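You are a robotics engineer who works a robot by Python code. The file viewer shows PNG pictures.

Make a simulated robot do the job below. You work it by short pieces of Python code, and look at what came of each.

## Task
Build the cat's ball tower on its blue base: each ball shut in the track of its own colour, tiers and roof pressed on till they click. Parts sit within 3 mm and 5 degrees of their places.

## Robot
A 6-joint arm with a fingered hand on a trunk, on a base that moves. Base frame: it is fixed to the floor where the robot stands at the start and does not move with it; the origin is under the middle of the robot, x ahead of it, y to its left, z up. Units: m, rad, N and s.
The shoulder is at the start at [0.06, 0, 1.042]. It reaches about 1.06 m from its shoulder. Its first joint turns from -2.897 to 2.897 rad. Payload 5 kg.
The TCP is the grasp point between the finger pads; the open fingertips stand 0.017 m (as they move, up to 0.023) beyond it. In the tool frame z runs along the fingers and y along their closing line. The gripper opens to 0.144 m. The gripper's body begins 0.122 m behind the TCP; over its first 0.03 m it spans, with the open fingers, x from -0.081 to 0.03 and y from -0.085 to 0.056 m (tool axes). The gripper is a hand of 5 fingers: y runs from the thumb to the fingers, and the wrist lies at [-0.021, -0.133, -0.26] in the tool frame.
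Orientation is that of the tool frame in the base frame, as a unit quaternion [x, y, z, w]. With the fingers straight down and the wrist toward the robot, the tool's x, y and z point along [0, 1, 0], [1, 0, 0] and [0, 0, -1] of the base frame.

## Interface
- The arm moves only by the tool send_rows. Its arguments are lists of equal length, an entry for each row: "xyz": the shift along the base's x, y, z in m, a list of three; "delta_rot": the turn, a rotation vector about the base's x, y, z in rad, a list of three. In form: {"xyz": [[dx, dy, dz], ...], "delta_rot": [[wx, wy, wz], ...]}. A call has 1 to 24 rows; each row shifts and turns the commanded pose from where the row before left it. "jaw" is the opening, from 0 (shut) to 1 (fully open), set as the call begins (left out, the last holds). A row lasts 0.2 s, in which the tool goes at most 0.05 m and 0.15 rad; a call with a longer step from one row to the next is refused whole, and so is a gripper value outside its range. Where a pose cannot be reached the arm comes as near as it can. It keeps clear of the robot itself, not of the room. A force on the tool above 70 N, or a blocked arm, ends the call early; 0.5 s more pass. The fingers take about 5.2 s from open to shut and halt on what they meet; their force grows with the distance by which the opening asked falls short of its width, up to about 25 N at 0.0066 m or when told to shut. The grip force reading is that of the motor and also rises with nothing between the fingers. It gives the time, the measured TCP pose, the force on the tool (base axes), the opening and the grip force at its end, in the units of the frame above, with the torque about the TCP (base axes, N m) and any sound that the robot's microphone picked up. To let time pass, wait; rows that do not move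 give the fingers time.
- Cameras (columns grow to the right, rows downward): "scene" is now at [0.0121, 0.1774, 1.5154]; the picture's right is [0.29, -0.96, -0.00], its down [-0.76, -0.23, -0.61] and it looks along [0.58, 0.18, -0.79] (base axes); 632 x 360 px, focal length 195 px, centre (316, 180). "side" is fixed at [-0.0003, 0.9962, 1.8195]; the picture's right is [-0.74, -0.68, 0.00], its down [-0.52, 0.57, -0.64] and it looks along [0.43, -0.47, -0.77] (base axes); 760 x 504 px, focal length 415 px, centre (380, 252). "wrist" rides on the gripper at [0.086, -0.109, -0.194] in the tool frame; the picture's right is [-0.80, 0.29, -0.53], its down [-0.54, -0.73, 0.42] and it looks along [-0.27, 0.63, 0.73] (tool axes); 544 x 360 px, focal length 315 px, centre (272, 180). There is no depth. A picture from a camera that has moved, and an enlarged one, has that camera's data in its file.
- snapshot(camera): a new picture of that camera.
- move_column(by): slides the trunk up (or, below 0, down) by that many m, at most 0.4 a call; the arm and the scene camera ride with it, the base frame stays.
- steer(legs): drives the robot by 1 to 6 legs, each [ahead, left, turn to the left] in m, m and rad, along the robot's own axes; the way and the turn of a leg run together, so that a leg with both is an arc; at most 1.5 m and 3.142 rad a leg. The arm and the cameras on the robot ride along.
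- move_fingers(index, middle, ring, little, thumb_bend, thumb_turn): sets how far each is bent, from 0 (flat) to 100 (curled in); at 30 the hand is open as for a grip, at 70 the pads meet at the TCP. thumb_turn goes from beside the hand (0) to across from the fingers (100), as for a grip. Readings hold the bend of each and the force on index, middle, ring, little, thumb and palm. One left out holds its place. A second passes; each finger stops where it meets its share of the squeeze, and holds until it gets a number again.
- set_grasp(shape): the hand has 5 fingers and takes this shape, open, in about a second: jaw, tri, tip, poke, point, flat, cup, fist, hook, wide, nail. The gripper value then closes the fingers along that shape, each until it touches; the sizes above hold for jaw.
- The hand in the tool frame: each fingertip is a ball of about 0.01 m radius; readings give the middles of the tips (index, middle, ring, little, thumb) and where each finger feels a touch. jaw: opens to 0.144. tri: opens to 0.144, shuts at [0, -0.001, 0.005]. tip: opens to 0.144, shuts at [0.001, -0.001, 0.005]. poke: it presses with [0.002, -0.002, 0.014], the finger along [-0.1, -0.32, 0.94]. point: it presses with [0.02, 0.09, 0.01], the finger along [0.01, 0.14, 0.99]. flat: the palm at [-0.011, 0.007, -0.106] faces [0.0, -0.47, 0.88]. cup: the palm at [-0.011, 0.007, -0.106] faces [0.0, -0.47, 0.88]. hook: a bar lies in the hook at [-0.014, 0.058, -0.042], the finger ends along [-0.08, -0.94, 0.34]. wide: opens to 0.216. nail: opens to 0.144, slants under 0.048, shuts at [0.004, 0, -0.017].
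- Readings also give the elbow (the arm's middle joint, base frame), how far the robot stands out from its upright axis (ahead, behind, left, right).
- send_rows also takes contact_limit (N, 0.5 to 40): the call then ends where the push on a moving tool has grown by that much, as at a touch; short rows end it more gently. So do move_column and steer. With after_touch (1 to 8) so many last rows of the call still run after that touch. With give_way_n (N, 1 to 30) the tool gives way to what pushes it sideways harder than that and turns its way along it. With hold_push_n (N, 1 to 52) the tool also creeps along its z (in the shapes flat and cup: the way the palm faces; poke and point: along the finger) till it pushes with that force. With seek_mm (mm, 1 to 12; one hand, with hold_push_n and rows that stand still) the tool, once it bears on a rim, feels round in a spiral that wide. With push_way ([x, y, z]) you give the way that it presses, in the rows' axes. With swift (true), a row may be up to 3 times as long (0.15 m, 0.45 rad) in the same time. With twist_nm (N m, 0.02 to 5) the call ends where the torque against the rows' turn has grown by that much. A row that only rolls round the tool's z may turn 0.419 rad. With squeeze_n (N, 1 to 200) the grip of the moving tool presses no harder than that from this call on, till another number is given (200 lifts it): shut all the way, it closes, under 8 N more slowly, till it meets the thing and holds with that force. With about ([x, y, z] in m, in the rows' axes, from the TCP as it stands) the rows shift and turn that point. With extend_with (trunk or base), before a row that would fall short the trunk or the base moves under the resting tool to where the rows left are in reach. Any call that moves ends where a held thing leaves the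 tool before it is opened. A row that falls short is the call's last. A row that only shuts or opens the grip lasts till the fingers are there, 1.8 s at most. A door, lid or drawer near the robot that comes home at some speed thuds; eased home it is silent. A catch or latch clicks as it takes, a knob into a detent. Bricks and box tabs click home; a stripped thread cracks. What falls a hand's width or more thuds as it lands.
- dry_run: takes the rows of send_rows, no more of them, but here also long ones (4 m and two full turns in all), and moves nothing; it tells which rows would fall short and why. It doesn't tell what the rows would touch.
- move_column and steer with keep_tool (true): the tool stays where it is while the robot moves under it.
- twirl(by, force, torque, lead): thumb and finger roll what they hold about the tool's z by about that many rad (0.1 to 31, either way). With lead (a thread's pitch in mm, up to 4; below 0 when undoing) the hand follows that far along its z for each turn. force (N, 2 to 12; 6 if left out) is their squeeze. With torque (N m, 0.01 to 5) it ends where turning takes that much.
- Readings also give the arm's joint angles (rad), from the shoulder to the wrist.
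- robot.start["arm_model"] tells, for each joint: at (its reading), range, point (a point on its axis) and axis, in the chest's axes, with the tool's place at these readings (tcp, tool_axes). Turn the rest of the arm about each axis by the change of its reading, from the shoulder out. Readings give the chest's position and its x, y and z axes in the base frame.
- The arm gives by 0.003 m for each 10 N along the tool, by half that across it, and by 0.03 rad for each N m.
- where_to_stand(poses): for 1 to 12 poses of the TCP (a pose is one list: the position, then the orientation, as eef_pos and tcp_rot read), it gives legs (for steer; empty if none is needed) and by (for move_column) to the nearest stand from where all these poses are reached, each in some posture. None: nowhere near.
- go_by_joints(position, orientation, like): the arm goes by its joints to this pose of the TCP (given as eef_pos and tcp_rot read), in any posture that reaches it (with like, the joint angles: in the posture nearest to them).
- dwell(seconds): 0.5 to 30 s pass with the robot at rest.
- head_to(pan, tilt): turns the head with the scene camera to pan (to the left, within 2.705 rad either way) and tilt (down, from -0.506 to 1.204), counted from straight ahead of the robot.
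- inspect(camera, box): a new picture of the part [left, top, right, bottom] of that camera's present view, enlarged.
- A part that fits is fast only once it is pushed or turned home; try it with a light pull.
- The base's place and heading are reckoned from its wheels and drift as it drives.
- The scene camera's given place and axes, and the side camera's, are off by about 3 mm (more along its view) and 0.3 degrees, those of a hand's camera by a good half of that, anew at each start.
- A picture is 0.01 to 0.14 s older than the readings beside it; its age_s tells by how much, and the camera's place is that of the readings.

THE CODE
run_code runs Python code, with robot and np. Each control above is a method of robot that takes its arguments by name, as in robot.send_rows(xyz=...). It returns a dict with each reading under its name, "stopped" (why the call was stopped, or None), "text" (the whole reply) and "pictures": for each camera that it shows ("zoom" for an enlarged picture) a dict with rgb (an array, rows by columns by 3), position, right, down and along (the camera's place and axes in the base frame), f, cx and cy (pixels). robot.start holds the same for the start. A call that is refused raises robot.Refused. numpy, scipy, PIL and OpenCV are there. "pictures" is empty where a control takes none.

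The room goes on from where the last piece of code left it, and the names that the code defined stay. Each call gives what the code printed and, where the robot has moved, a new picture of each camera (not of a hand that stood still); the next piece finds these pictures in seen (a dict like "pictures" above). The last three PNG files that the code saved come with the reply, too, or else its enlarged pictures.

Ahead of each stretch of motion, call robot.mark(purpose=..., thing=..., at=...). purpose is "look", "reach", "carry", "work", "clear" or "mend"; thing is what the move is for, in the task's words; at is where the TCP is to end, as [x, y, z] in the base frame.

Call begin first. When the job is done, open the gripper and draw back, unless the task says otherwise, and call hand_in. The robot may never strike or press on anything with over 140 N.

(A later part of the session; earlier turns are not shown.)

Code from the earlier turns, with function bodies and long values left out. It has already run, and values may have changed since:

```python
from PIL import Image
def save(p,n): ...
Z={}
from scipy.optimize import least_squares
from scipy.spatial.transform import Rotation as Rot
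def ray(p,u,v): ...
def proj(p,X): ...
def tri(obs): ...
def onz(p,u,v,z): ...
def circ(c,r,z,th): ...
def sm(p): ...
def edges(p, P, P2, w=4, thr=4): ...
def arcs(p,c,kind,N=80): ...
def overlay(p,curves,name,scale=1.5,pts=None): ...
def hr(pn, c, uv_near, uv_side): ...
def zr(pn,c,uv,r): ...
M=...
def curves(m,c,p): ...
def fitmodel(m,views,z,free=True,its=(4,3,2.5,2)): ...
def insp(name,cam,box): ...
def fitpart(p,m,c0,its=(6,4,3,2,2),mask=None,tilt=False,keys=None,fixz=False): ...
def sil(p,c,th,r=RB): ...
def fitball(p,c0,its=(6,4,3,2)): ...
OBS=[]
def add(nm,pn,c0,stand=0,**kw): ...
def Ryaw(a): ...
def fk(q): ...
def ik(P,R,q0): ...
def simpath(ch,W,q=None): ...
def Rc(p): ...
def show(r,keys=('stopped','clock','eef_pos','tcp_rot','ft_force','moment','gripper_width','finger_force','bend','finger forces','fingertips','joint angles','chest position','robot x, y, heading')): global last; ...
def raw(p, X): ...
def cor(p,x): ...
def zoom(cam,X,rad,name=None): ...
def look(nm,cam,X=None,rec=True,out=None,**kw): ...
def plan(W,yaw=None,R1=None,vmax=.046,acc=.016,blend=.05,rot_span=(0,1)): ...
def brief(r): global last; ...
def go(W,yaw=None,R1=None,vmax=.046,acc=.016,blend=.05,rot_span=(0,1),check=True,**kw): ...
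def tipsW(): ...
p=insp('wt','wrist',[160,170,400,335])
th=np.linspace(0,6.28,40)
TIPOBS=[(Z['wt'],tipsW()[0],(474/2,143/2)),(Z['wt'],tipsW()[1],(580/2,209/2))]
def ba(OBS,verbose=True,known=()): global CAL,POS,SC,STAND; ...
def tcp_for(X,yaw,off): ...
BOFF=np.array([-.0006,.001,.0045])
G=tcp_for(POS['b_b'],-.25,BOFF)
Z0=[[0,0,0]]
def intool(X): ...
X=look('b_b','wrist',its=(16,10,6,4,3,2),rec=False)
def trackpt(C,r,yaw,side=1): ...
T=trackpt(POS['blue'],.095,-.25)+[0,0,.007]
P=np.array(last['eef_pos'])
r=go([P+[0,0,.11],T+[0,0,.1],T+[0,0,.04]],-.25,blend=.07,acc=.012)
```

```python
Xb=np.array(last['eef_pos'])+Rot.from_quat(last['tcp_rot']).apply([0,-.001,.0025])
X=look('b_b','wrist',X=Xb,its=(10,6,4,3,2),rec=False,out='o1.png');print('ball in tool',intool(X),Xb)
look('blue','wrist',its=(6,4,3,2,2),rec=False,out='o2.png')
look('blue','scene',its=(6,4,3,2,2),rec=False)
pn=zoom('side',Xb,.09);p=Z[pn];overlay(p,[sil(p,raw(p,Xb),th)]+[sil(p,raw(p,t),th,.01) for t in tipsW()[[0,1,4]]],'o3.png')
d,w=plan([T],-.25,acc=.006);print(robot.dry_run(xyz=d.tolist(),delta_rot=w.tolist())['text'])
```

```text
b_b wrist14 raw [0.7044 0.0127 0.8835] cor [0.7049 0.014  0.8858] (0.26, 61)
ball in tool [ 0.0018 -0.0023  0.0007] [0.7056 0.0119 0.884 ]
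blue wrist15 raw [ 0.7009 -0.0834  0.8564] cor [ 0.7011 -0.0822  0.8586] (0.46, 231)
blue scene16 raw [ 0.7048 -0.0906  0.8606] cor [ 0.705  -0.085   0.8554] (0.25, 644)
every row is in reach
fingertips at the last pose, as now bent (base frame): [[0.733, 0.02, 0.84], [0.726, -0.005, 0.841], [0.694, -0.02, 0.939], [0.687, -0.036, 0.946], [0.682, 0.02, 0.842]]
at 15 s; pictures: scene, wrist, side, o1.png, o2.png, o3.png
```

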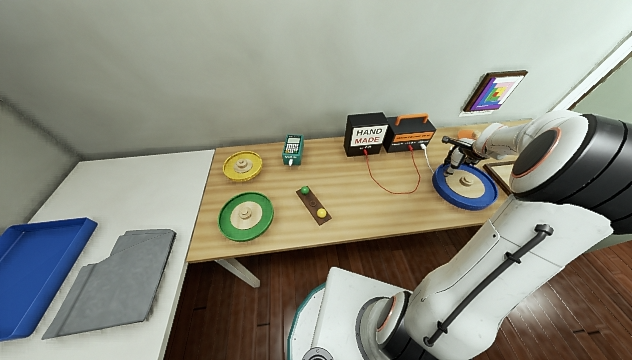

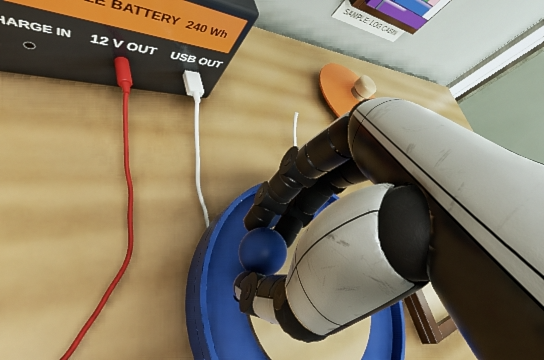

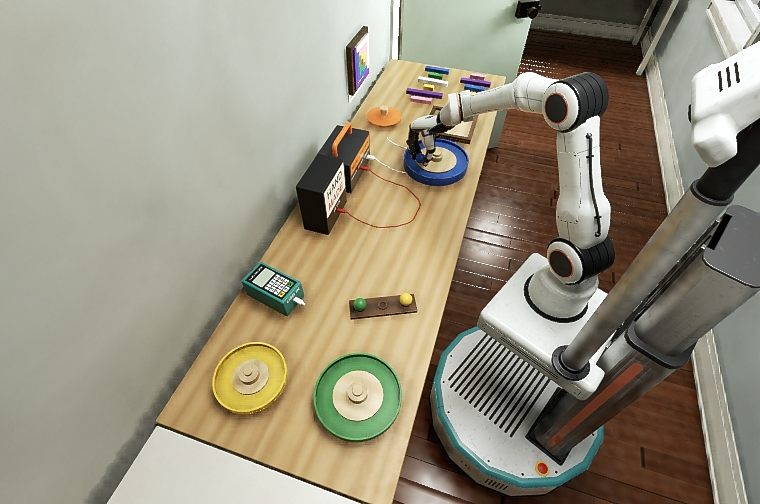

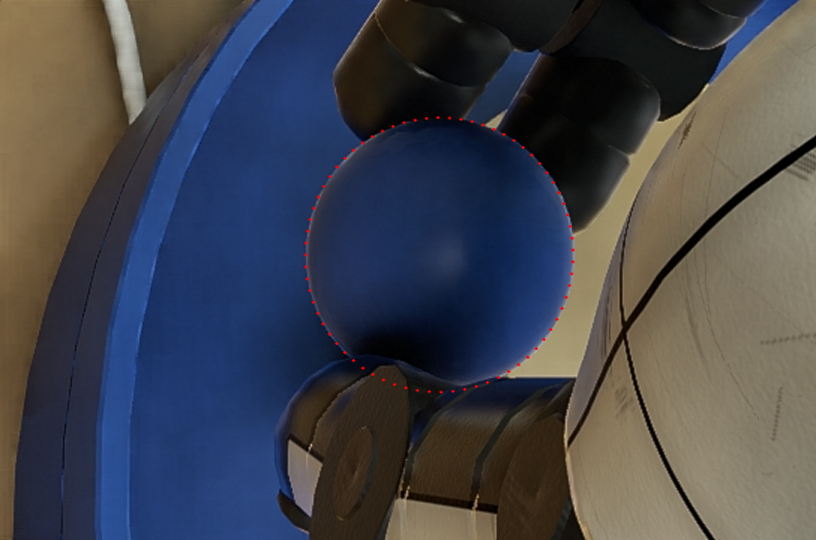

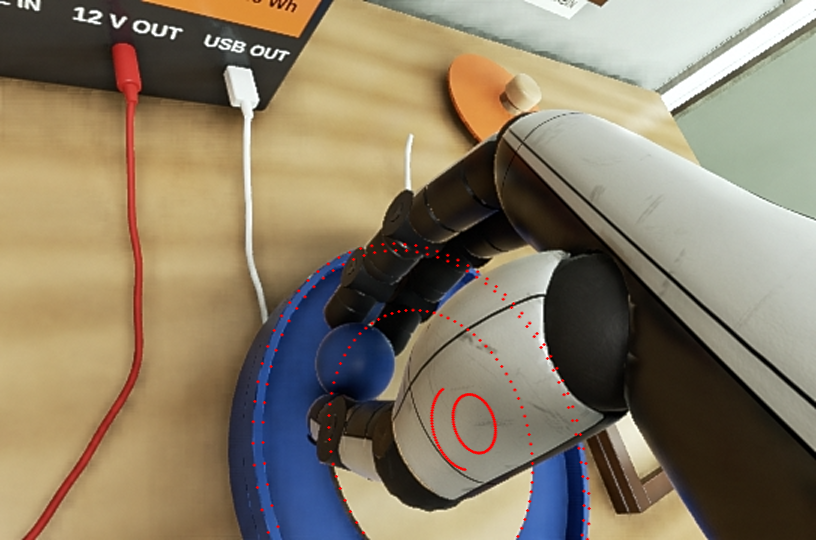

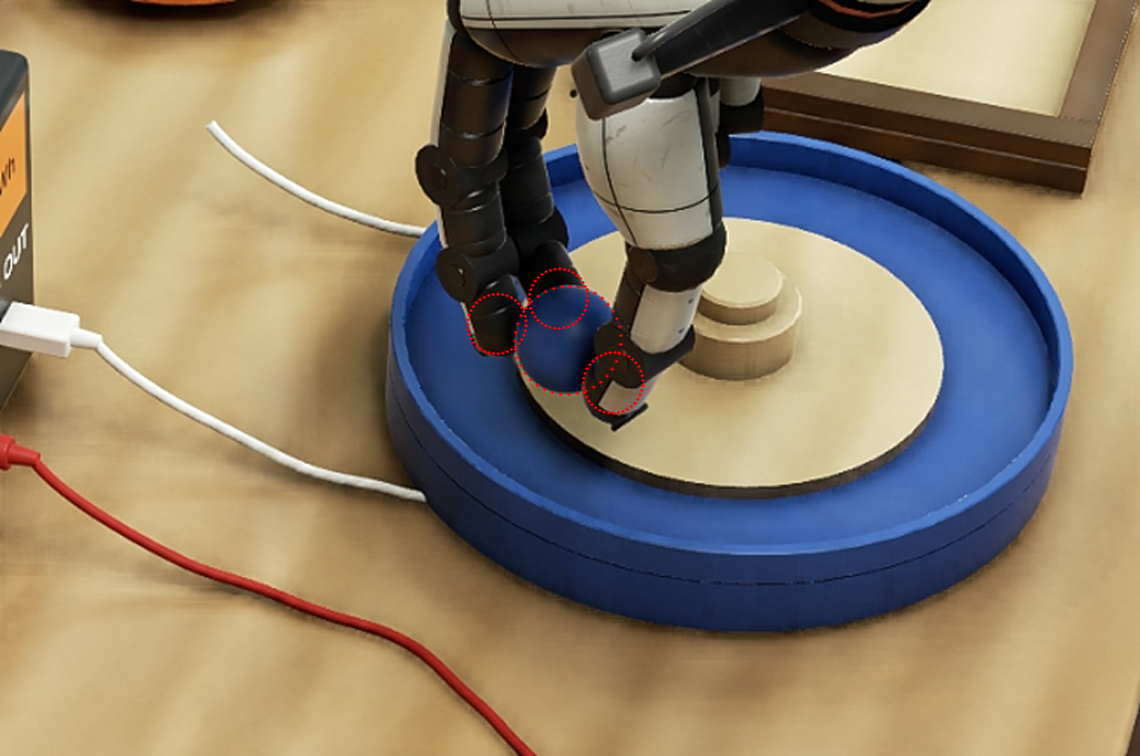

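```python
T=np.array([.7066,.0105,.8455])
robot.mark(purpose='carry',thing='blue ball',at=T.tolist())
r=go([T],-.25,acc=.006,check=False,contact_limit=3)
robot.mark(purpose='clear',thing='blue ball',at=T.tolist())
if last['eef_pos'][2]<.85:
    r=robot.send_rows(xyz=Z0,delta_rot=Z0,jaw=.29);brief(r)
```

```text
t 18.0 stop stopped in row 5: the force on the tool changed by as much as was asked; the commanded pose now lies on the row's line, as far along as the tool got pos [0.7096, 0.0108, 0.8456] yaw -0.247 z-axis [ 0.0016  0.0012 -1.    ] F [-0.8, 0.1, 0.4] M [0.0, 0.0, -0.02] w 0.0282 ff 7.6 [4.6, 3.1, 0.0, 0.0, 6.9, 0.0]
  tips [[0.0132, 0.0205, 0.0062], [-0.0134, 0.021, 0.0053], [0.0, -0.028, 0.0037]] q [0.353, 0.463, 0.0, 1.806, 0.202, 0.269, -0.41] chest [0.0129, 0.2043, 1.0414]
  >> touch: [[0.0087, 0.0141, 0.0044], [-0.0104, 0.016, 0.0058], -, -, [-0.0002, -0.0183, 0.0035]]
  >> joints allow a turn about the tool's z of: [0.0, 0.0]
  >> stopped in row 5: the force on the tool changed by as much as was asked; the commanded pose now lies on the row's line, as far along as the tool got
t 19.5 stop None pos [0.7091, 0.0108, 0.846] yaw -0.247 z-axis [ 0.0044  0.0009 -1.    ] F [-0.4, 0.0, 2.4] M [-0.04, -0.01, -0.02] w 0.0415 ff 0.0 [0.1, 1.8, 0.0, 0.1, 0.0, 0.1]
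  tips [[0.0126, 0.0303, 0.0063], [-0.012, 0.0315, 0.0057], [0.0, -0.0328, 0.004]] q [0.353, 0.461, 0.0, 1.808, 0.204, 0.269, -0.41] chest [0.0129, 0.2043, 1.0415]
  >> mean force: [-0.18, 0.12, 0.51]
  >> touch: [-, [-0.0178, 0.0291, 0.0166], -, -, -]
  >> joints allow a turn about the tool's z of: [0.0, 0.0]
at 20 s; pictures: scene, wrist, side
```

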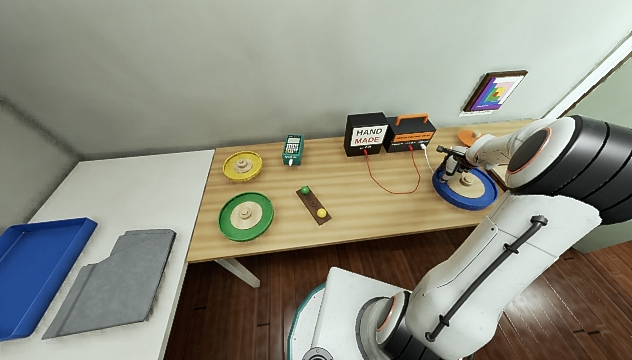

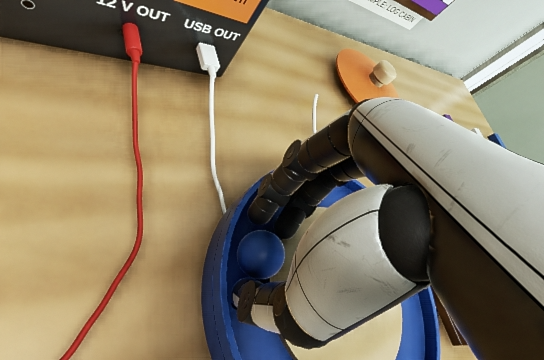

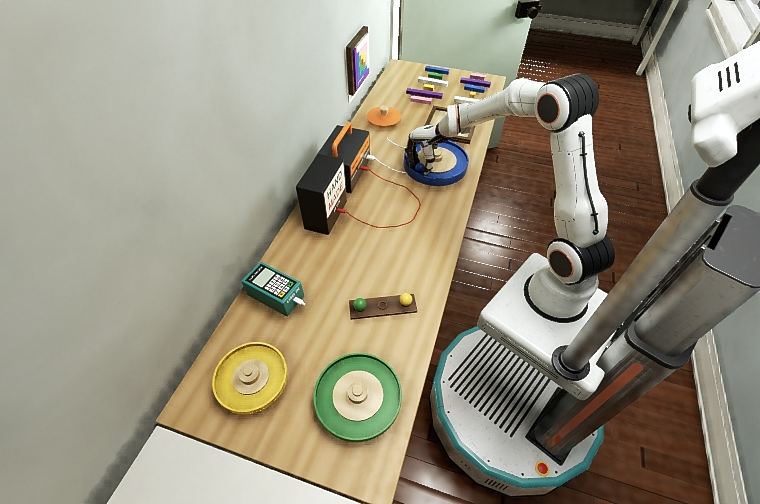

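```python
X=look('blue','wrist',its=(6,4,3,2,2),out='o1.png')
P=np.array(last['eef_pos'])
robot.mark(purpose='clear',thing='blue ball',at=(P+[0,0,.04]).tolist())
r=go([P+[0,0,.04]],-.25,acc=.012,check=False)
G=POS['green']+[0,0,-.011]
robot.mark(purpose='reach',thing='green tier',at=G.tolist())
r=go([P+[0,.01,.11],[.55,.45,.97],G+[0,0,.11],G+[0,0,.06]],.45,blend=.12,jaw=.52)
```

```text
blue wrist18 raw [ 0.7025 -0.0832  0.8559] cor [ 0.7025 -0.082   0.8581] (0.28, 231)
t 20.6 stop None pos [0.7068, 0.0105, 0.8868] yaw -0.248 z-axis [ 0.0032  0.0025 -1.    ] F [-0.8, -0.4, -0.6] M [-0.03, 0.01, -0.01] w 0.0411 ff 0.1 [0.0, 0.1, 0.0, 0.0, 0.1, 0.1]
  tips [[0.0126, 0.0303, 0.0063], [-0.0126, 0.0319, 0.006], [0.0, -0.0328, 0.004]] q [0.354, 0.398, 0.0, 1.787, 0.113, 0.365, -0.367] chest [0.0129, 0.2043, 1.0414]
  >> joints allow a turn about the tool's z of: [0.0, 0.0]
23 rows; dry: every row is in reach
fingertips at the last pose, as now bent (base frame): [[0.31, 0.782, 0.895], [0.322, 0.76, 0.895], [0.295, 0.722, 0.98], [0.3, 0.706, 0.989], [0.259, 0.743, 0.897]]
t 26.4 stop None pos [0.291, 0.7582, 0.9019] yaw 0.446 z-axis [-0.0021 -0.0034 -1.    ] F [-0.4, 0.4, -0.6] M [-0.03, -0.03, -0.02] w 0.0724 ff 0.0 [0.0, 0.1, 0.0, 0.1, 0.0, 0.0]
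  tips [[0.0118, 0.0474, 0.0059], [-0.013, 0.0464, 0.0054], [-0.0004, -0.0493, 0.0043]] q [-1.34, 0.271, 0.0, 1.927, -1.035, 0.801, 1.276] chest [0.0121, 0.2063, 1.0409]
  >> joints allow a turn about the tool's z of: [3.142, -0.524]
at 26 s; pictures: scene, wrist, side, o1.png
```

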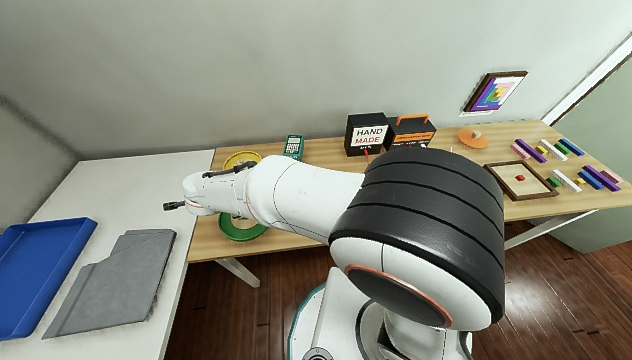

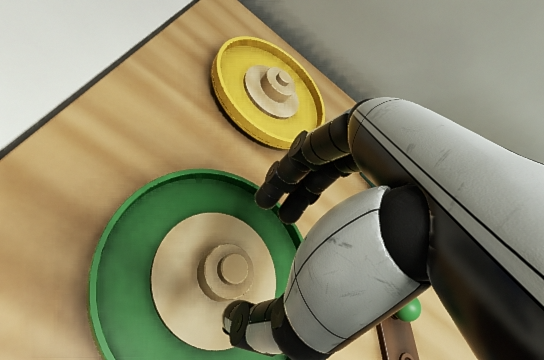

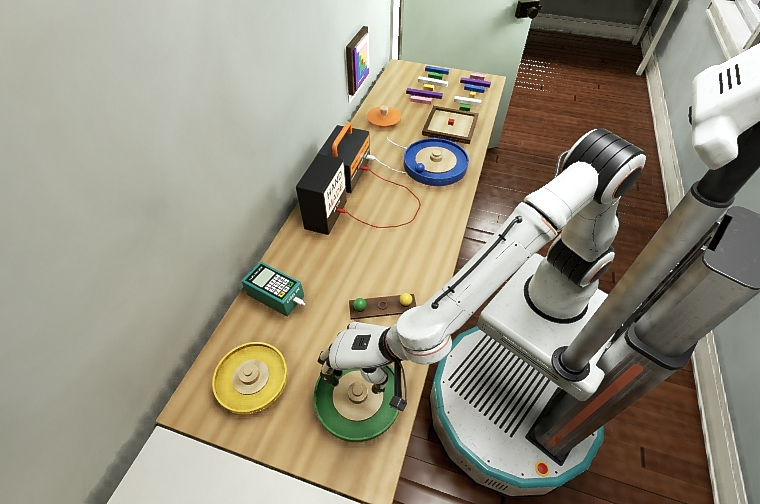

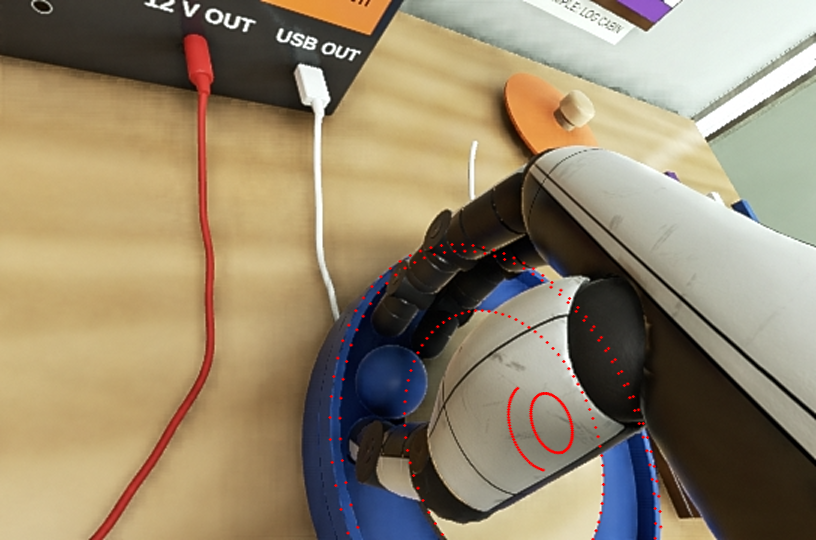

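```python
r=robot.snapshot(camera='wrist');print(r['text'])
if 'eef_pos' in r: last=r
look('green','wrist',its=(8,6,4,3,2,2),out='o1.png');look('yellow','wrist',its=(8,6,4,3,2,2),out='o2.png');look('blue','side',its=(6,4,3,2,2),rec=False,out='o3.png')
KN=[('blue',[.7024,-.0826,.859],[1,1,.001])]
ba(OBS,known=KN)
```

```text
taken
green wrist19 raw [0.2888 0.7547 0.8474] cor [0.2884 0.7561 0.8497] (0.25, 536)
yellow wrist20 raw [0.5209 0.905  0.8456] cor [0.521  0.9055 0.8489] (0.25, 625)
blue side21 raw [ 0.7081 -0.0884  0.8586] cor [ 0.7061 -0.0879  0.8535] (0.25, 676)
b_b [0.4202 0.5229 0.8289] +- [0.0009 0.0008 0.0011]
b_g [0.4623 0.5729 0.8289] +- [0.0009 0.0008 0.0011]
b_y [0.3787 0.4732 0.8289] +- [0.001  0.0008 0.0012]
blue [ 0.7029 -0.0812  0.8588] +- [0.0009 0.0009 0.0009]
green [0.2881 0.7565 0.8517] +- [0.001  0.0007 0.0012]
roof [ 1.0586 -0.1784  0.8138] +- [0.0024 0.0017 0.002 ]
yellow [0.5166 0.9053 0.8517] +- [0.0013 0.001  0.0012]
{'side': array([ 0.0008,  0.0004,  0.0025, -0.0038,  0.0018, -0.0042]), 'scene': array([ 0.0012,  0.0005,  0.0016,  0.0011, -0.0079,  0.0017]), 'wrist': array([ 0.0006, -0.0008, -0.0014,  0.0046, -0.0002,  0.0033])} {'ball': -0.0004, 'blue': -0.0072, 'green': -0.0092, 'roof': -0.0107, 'yellow': -0.0116} [[ 0.0022 -0.001   0.0012]
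 [ 0.      0.      0.    ]] cost 17.8
[('b_b', 'wrist10', [0.0, -0.5, -0.8]), ('b_g', 'wrist11', [-0.5, -0.4, 0.5]), ('b_g', 'wrist13', [0.9, 1.0, -0.1]), ('blue', 'wrist18', [-0.0, 0.2, 0.1]), ('green', 'wrist19', [-0.1, 0.0, -0.2]), ('yellow', 'wrist20', [0.4, -0.1, -0.0])]
at 26 s; pictures: o1.png, o2.png, o3.png
```

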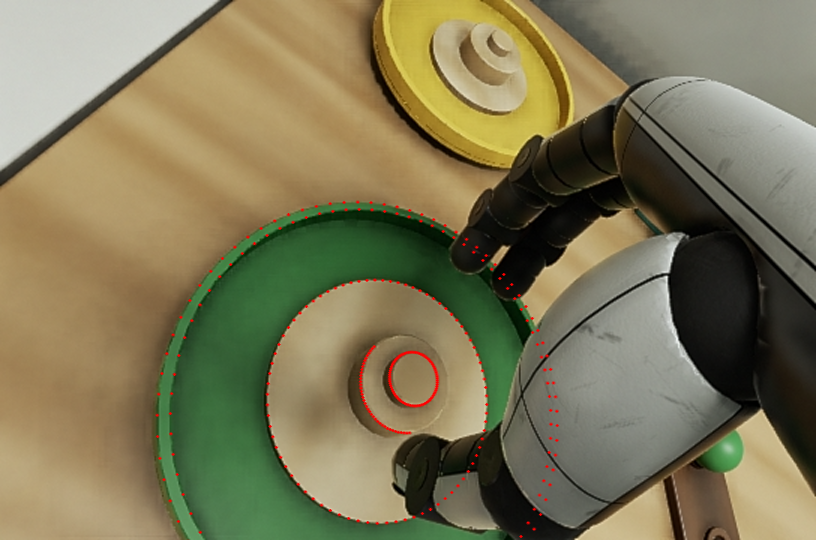

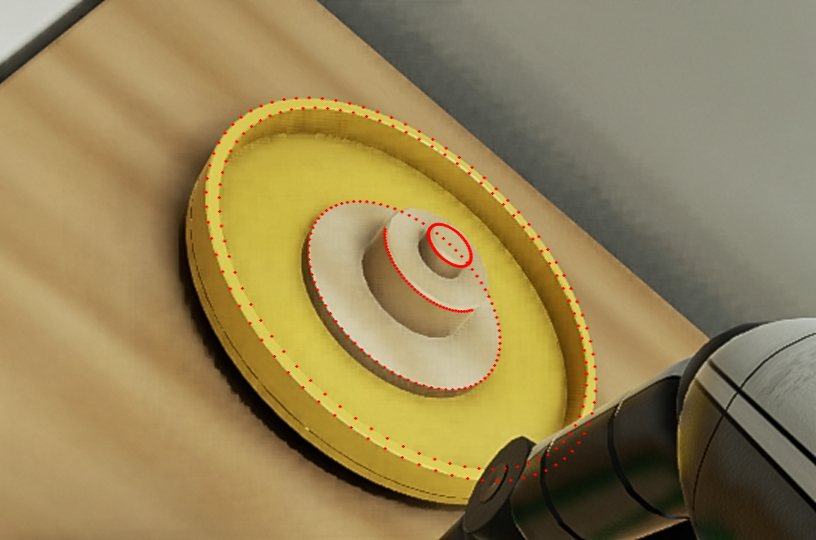

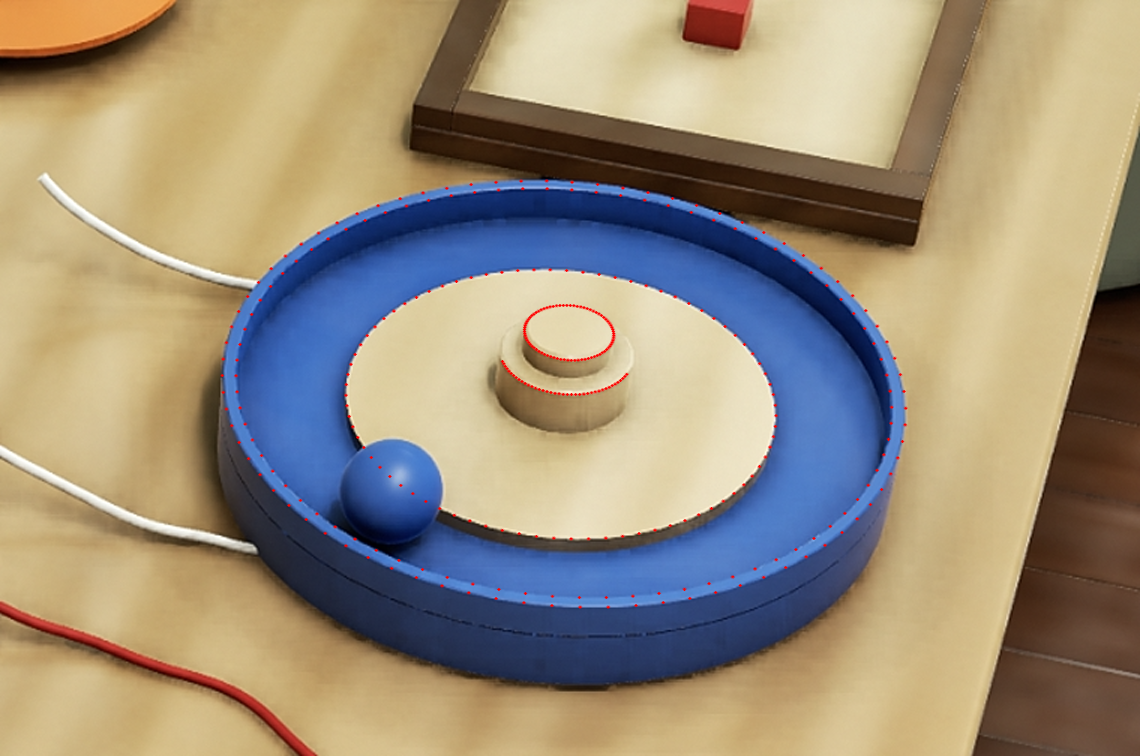

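```python
for o in OBS:
    if not o['nm'].startswith('b_'):
        p=Z[o['pn']];o['x']=p['position']+(o['x']-p['position'])*(1+SC[o['nm']])
for k,m in M.items():
    for v in m.values(): v[0]*=1+SC[k];v[1]*=1+SC[k]
ba(OBS,False,known=KN);print(POS,SC)
print('cam then',last['pictures'].get('wrist',{}).get('position'),'now',seen['wrist']['position'])
G=POS['green']+[0,0,-.011]
robot.mark(purpose='reach',thing='green tier',at=G.tolist())
r=go([G+[.001,.0004,.0005]],.45,acc=.007,check=False)
print('hub in tool',intool(POS['green']))
```

```text
{'b_b': array([0.42  , 0.5229, 0.8291]), 'b_g': array([0.4621, 0.5729, 0.8291]), 'b_y': array([0.3785, 0.4733, 0.8291]), 'blue': array([ 0.7026, -0.0811,  0.8589]), 'green': array([0.2879, 0.7564, 0.8519]), 'roof': array([ 1.0577, -0.1779,  0.8144]), 'yellow': array([0.5162, 0.905 , 0.852 ])} {'ball': np.float64(-0.0009357945020465138), 'blue': np.float64(-0.0005114486459595705), 'green': np.float64(-0.0009419053396945699), 'roof': np.float64(-0.0013261270146006899), 'yellow': np.float64(-0.0009729817994634125)}
cam then None now [0.1563 0.7898 1.0956]
t 27.8 stop None pos [0.2865, 0.7552, 0.8412] yaw 0.446 z-axis [-0.0021 -0.0034 -1.    ] F [-0.5, -0.4, -0.2] M [0.05, -0.04, -0.01] w 0.0724 ff 0.0 [0.5, 0.0, 0.2, 0.0, 0.0, 0.1]
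  tips [[0.0118, 0.0474, 0.0059], [-0.013, 0.0464, 0.0054], [-0.0004, -0.0493, 0.0043]] q [-1.349, 0.358, 0.0, 1.979, -1.155, 0.705, 1.492] chest [0.0121, 0.2064, 1.041]
  >> touch: [[0.0184, 0.0544, 0.012], -, -, -, -]
  >> joints allow a turn about the tool's z of: [3.142, -0.524]
hub in tool [ 0.0004  0.0017 -0.0108]
at 28 s; pictures: scene, wrist, side
```

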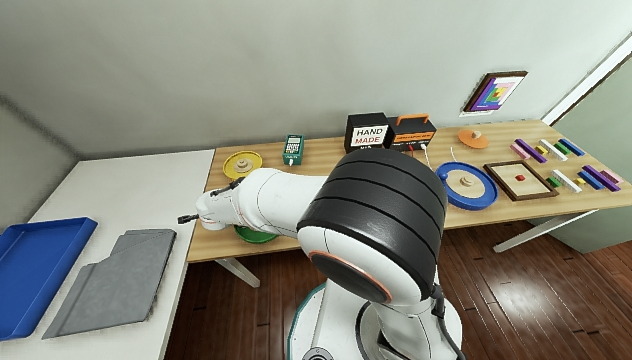

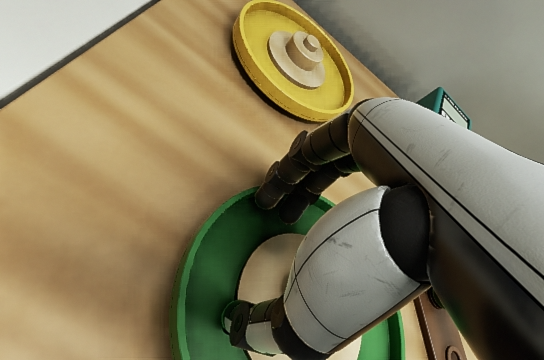

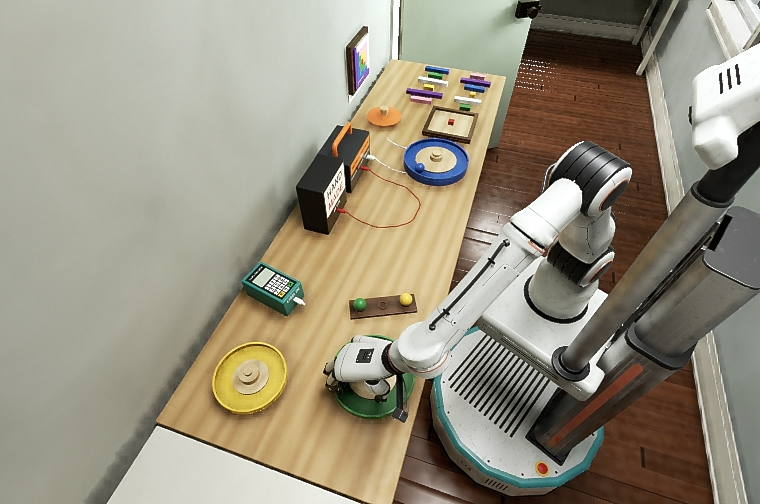

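```python
print(last['text'])
p=insp('sg2','side',[295,315,455,435]);save(p,'a.png')
p=insp('wg2','wrist',[150,170,436,360]);Image.fromarray((255*(np.asarray(p['rgb'])/255.)**.6).astype(np.uint8)).resize((1088,720)).save('b.png')
p=insp('cg2','scene',[200,200,310,262]);save(p,'c.png')
print(last['pictures'].keys())
```

```text
clock: 27.8
eef_pos: [0.2865, 0.7552, 0.8412]
tcp_rot: [0.533, 0.846, -0.002, 0.0]
ft_force: [-0.5, -0.4, -0.2]
moment: [0.05, -0.04, -0.01]
gripper_width: 0.0724
finger_force: 0.0
shape: tri
bend: [49.0, 49.0, 95.0, 96.0, 50.0, 100.0]
finger forces: [0.5, 0.0, 0.2, 0.0, 0.0, 0.1]
fingertips: [[0.0118, 0.0474, 0.0059], [-0.013, 0.0464, 0.0054], [-0.0347, -0.0096, -0.0797], [-0.0521, -0.0128, -0.0878], [-0.0004, -0.0493, 0.0043]]
touch: [[0.0184, 0.0544, 0.012], -, -, -, -]
joint angles: [-1.349, 0.358, 0.0, 1.979, -1.155, 0.705, 1.492]
elbow: [0.1081, 0.3612, 1.3612]
joints allow a turn about the tool's z of: [3.142, -0.524]
trunk travel left (down, up): [-0.451, 0.139]
robot x, y, heading: [0.0133, 0.2082, 0.006]
stands out: [0.373, 0.319, 0.607, 0.319]
chest position: [0.0121, 0.2064, 1.041]
chest axes: [[1.0, 0.0041, 0.0], [-0.0041, 1.0, -0.0019], [0.0, 0.0019, 1.0]]
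head pan, tilt: [0.293, 0.913]
dict_keys([])
at 28 s; pictures: a.png, b.png, c.png
```

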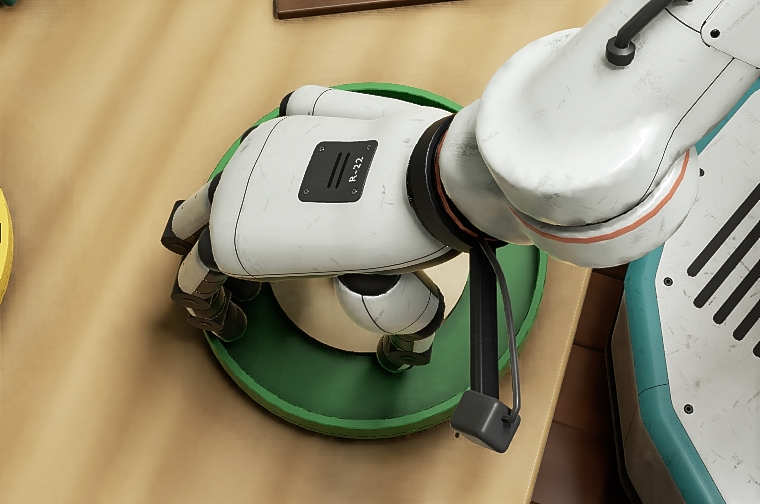

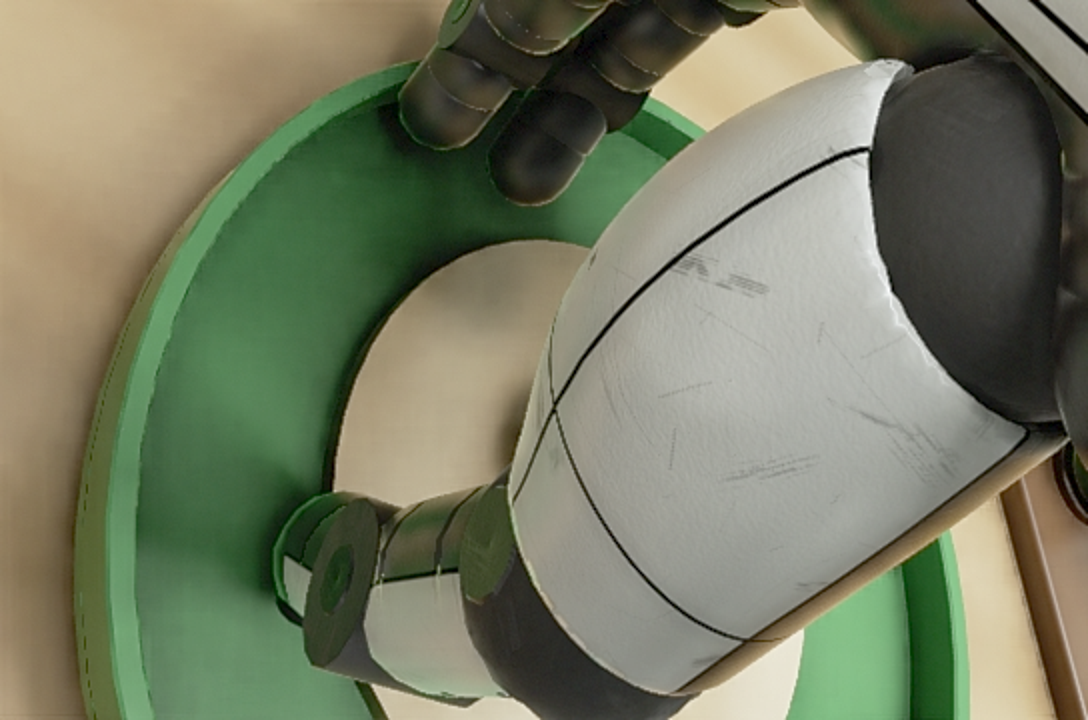

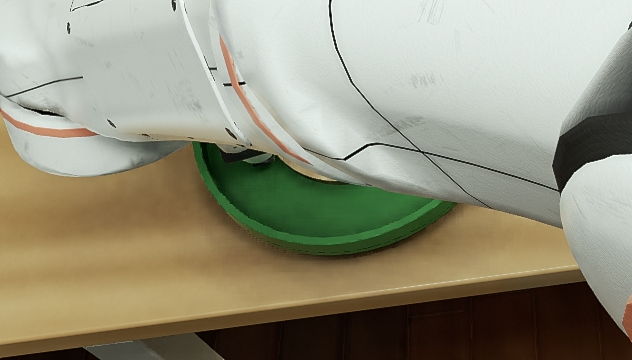

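```python
X0=cor(Z['sg2'],onz('sg2',373,255,.825))+[0,0,.022];print(X0)
res=[]
for cam in ('wrist','side'):
    res.append(look('green',cam,X=[X0[0],X0[1],.852],its=(10,8,6,4,3,2,2),rec=False,out=f'o_{cam}.png',keys=['isl','rimo','rimi'],tilt=True));print(intool(res[-1]))
for nm in ('yellow','blue','roof','b_g','b_y'): look(nm,'side',its=(8,6,4,3,2,2),rec=False);print('   was',POS[nm])
```

```text
[0.2943 0.6956 0.8426]
green wrist22 raw [ 0.2983  0.6955  0.852  -0.023   0.0117] cor [0.2984 0.6965 0.8536] (0.25, 184)
[-0.0581 -0.0146 -0.0122]
green side23 raw [0.3032 0.6958 0.8454 0.0035 0.0179] cor [0.3001 0.6941 0.8409] (0.63, 278)
[-0.061  -0.0141  0.0005]
yellow side24 raw [0.5197 0.9062 0.8578] cor [0.5161 0.9052 0.8521] (0.25, 717)
   was [0.5162 0.905  0.852 ]
blue side25 raw [ 0.7029 -0.0805  0.8656] cor [ 0.7025 -0.081   0.8592] (0.25, 680)
   was [ 0.7026 -0.0811  0.8589]
roof side26 raw [ 1.0589 -0.1802  0.8219] cor [ 1.0585 -0.1795  0.8135] (0.0, 152)
   was [ 1.0577 -0.1779  0.8144]
b_g side27 raw [0.466  0.5727 0.8309] cor [0.4633 0.5715 0.8256] (0.24, 68)
   was [0.4621 0.5729 0.8291]
b_y side28 raw [0.3814 0.4739 0.8323] cor [0.379  0.4724 0.8275] (0.01, 72)
   was [0.3785 0.4733 0.8291]
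at 28 s; pictures: o_wrist.png, o_side.png
```

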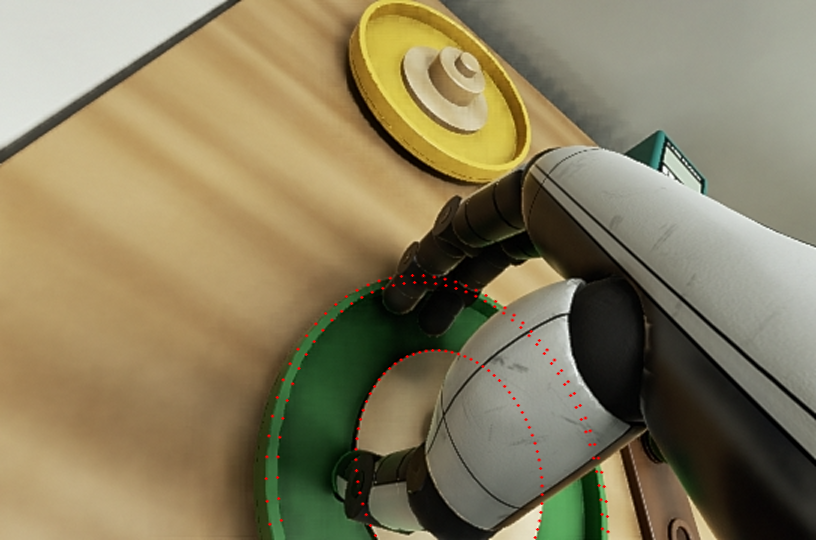

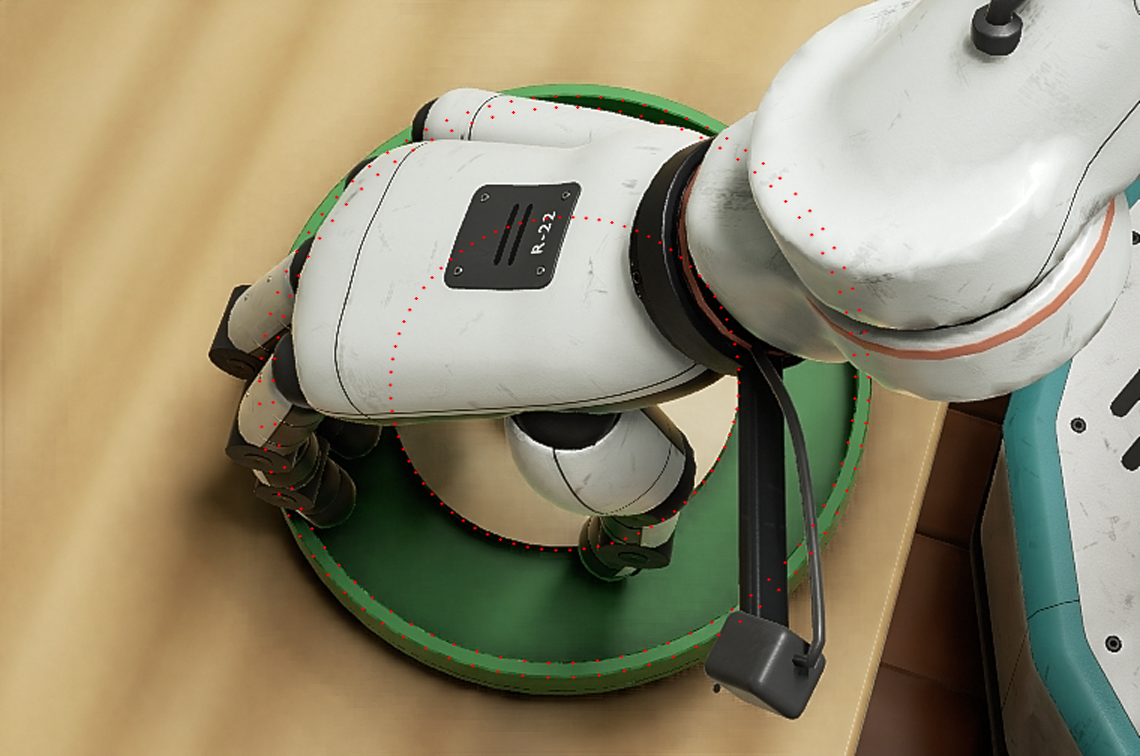

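```python
GC=np.array([.2981,.6957,.852]);G=GC+[0,0,-.011];P=np.array(last['eef_pos'])
robot.mark(purpose='mend',thing='green tier',at=G.tolist())
r=go([P+[-.002,-.008,.018],G+[0,.003,.014],G],.45,acc=.007,blend=.02,check=False)
```

```text
t 29.2 stop None pos [0.2976, 0.6962, 0.8427] yaw 0.456 z-axis [-0.0006  0.0028 -1.    ] F [0.5, 0.1, 2.3] M [0.02, -0.08, 0.0] w 0.0724 ff 0.0 [0.0, 2.3, 0.0, 0.0, 0.0, 0.0]
  tips [[0.0118, 0.0474, 0.0059], [-0.013, 0.0464, 0.0054], [-0.0004, -0.0493, 0.0043]] q [-1.295, 0.232, 0.0, 2.162, -1.227, 0.623, 1.573] chest [0.0121, 0.2062, 1.041]
  >> touch: [-, [-0.0077, 0.0448, 0.0158], -, -, -]
  >> joints allow a turn about the tool's z of: [3.142, -0.524]
at 29 s; pictures: scene, wrist, side
```

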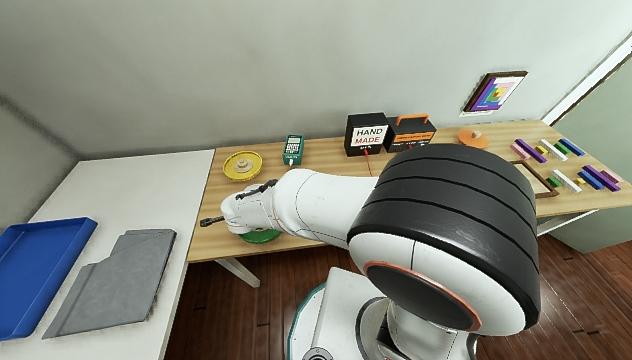

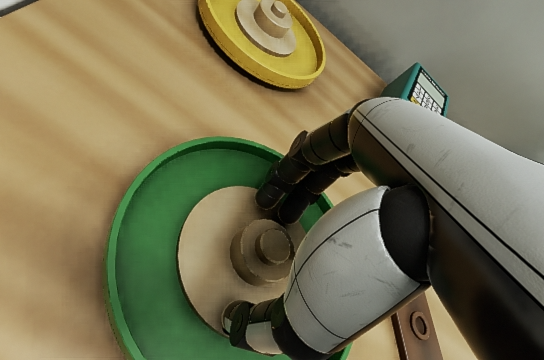

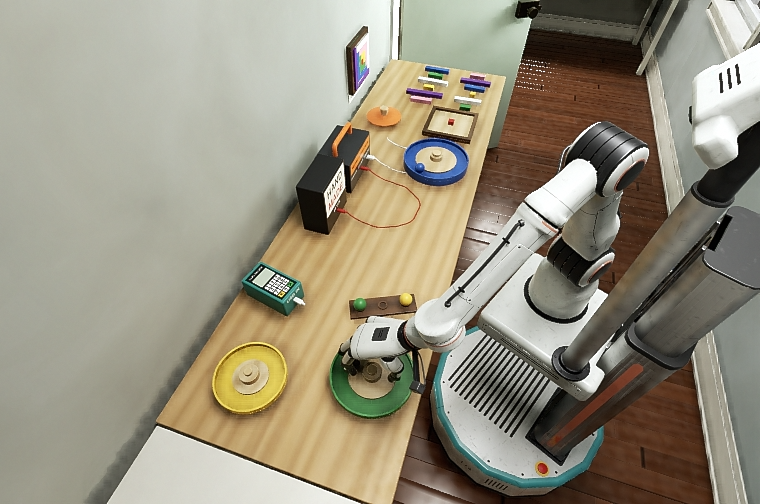

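```python
X=look('green','wrist',X=GC,its=(8,6,4,3,2,2),rec=False,out='o1.png',tilt=True);print(intool(X))
```

```text
green wrist29 raw [ 0.2984  0.6947  0.8518 -0.0053  0.0127] cor [0.2985 0.6957 0.8537] (0.25, 452)
[-0.0008  0.0006 -0.011 ]
at 29 s; pictures: o1.png
```

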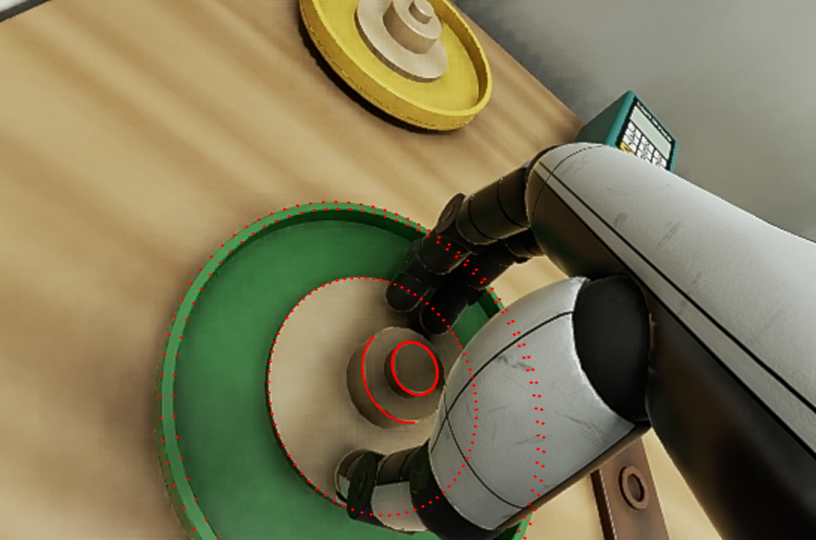

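```python
robot.mark(purpose='reach',thing='green tier',at=[.2976,.696,.844])
r=robot.send_rows(xyz=[[0,0,.0018]]+Z0*7,delta_rot=Z0*8,jaw=0,squeeze_n=20);brief(r)
```

```text
t 31.4 stop None pos [0.2989, 0.6961, 0.843] yaw 0.454 z-axis [ 0.0038  0.0023 -1.    ] F [0.0, 0.1, 5.1] M [0.07, -0.09, -0.02] w 0.0377 ff 19.6 [12.6, 9.5, 0.0, 0.1, 19.4, 0.0]
  tips [[0.0135, 0.0272, 0.0049], [-0.0127, 0.029, 0.0057], [-0.0001, -0.0335, 0.0045]] q [-1.295, 0.232, 0.0, 2.159, -1.229, 0.625, 1.573] chest [0.012, 0.206, 1.041]
  >> mean force: [1.47, 0.56, 4.13]
  >> touch: [[0.0083, 0.0246, 0.0111], [-0.0107, 0.022, 0.0073], -, -, [-0.0014, -0.0254, 0.0048]]
  >> joints allow a turn about the tool's z of: [3.142, -0.349]
at 31 s; pictures: scene, wrist, side
```

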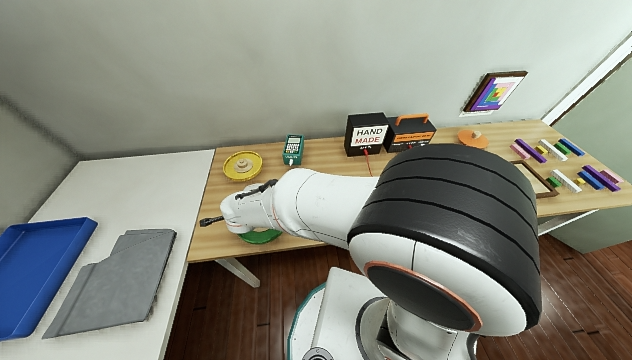

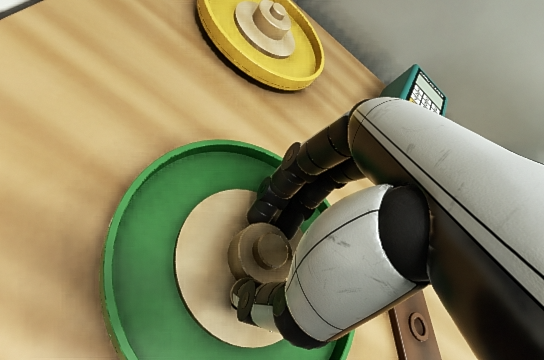

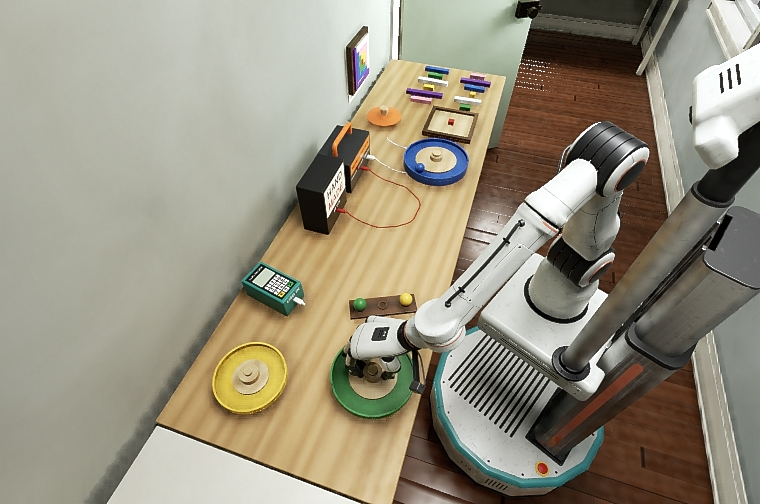

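```python
X=look('green','wrist',X=GC,its=(8,6,4,3,2,2),rec=False,out='o1.png',tilt=True);print(intool(X))
```

```text
green wrist30 raw [ 0.2975  0.6938  0.8504 -0.0077  0.0123] cor [0.2976 0.6948 0.8523] (0.26, 460)
[-0.0005 -0.0017 -0.0093]
at 31 s; pictures: o1.png
```

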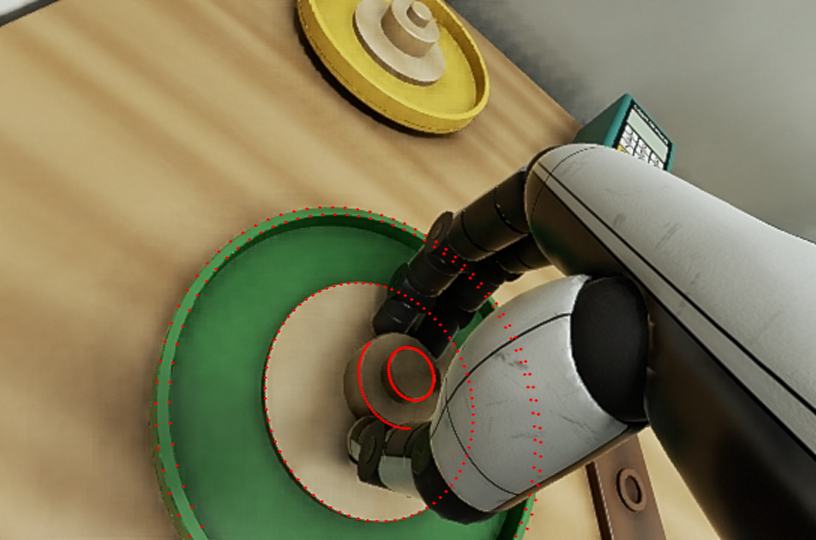

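```python
P=np.array(last['eef_pos']);YT=.15
C=POS['blue'].copy()
T=tcp_for(C+[0,0,.0435],YT,[-.0005,-.0017,-.0093]);print(T)
robot.mark(purpose='carry',thing='green tier',at=T.tolist())
r=go([P+[0,0,.12],T+[0,0,.075],T+[0,0,.024]],YT,blend=.07,acc=.012,vmax=.048,rot_span=(.05,.95))
```

```text
[ 0.7042 -0.0803  0.8931]
24 rows; dry: every row is in reach
fingertips at the last pose, as now bent (base frame): [[0.728, -0.063, 0.911], [0.734, -0.087, 0.911], [0.699, -0.116, 1.001], [0.701, -0.132, 1.01], [0.671, -0.085, 0.913]]
t 37.4 stop None pos [0.704, -0.0795, 0.9172] yaw 0.15 z-axis [-0.0041 -0.0017 -1.    ] F [0.2, -0.2, -2.2] M [-0.01, 0.01, 0.03] w 0.0371 ff 19.9 [10.1, 9.2, 0.1, 0.0, 18.8, 0.0]
  tips [[0.0135, 0.0272, 0.0049], [-0.0134, 0.0287, 0.006], [0.0011, -0.0324, 0.0044]] q [0.578, 0.534, 0.0, 1.496, 0.438, 0.827, -1.358] chest [0.0137, 0.2041, 1.0415]
  >> touch: [[0.0095, 0.0211, 0.0067], [-0.0107, 0.0218, 0.0062], -, -, [-0.0002, -0.0239, 0.004]]
  >> joints allow a turn about the tool's z of: [0.349, -1.222]
at 37 s; pictures: scene, wrist, side
```

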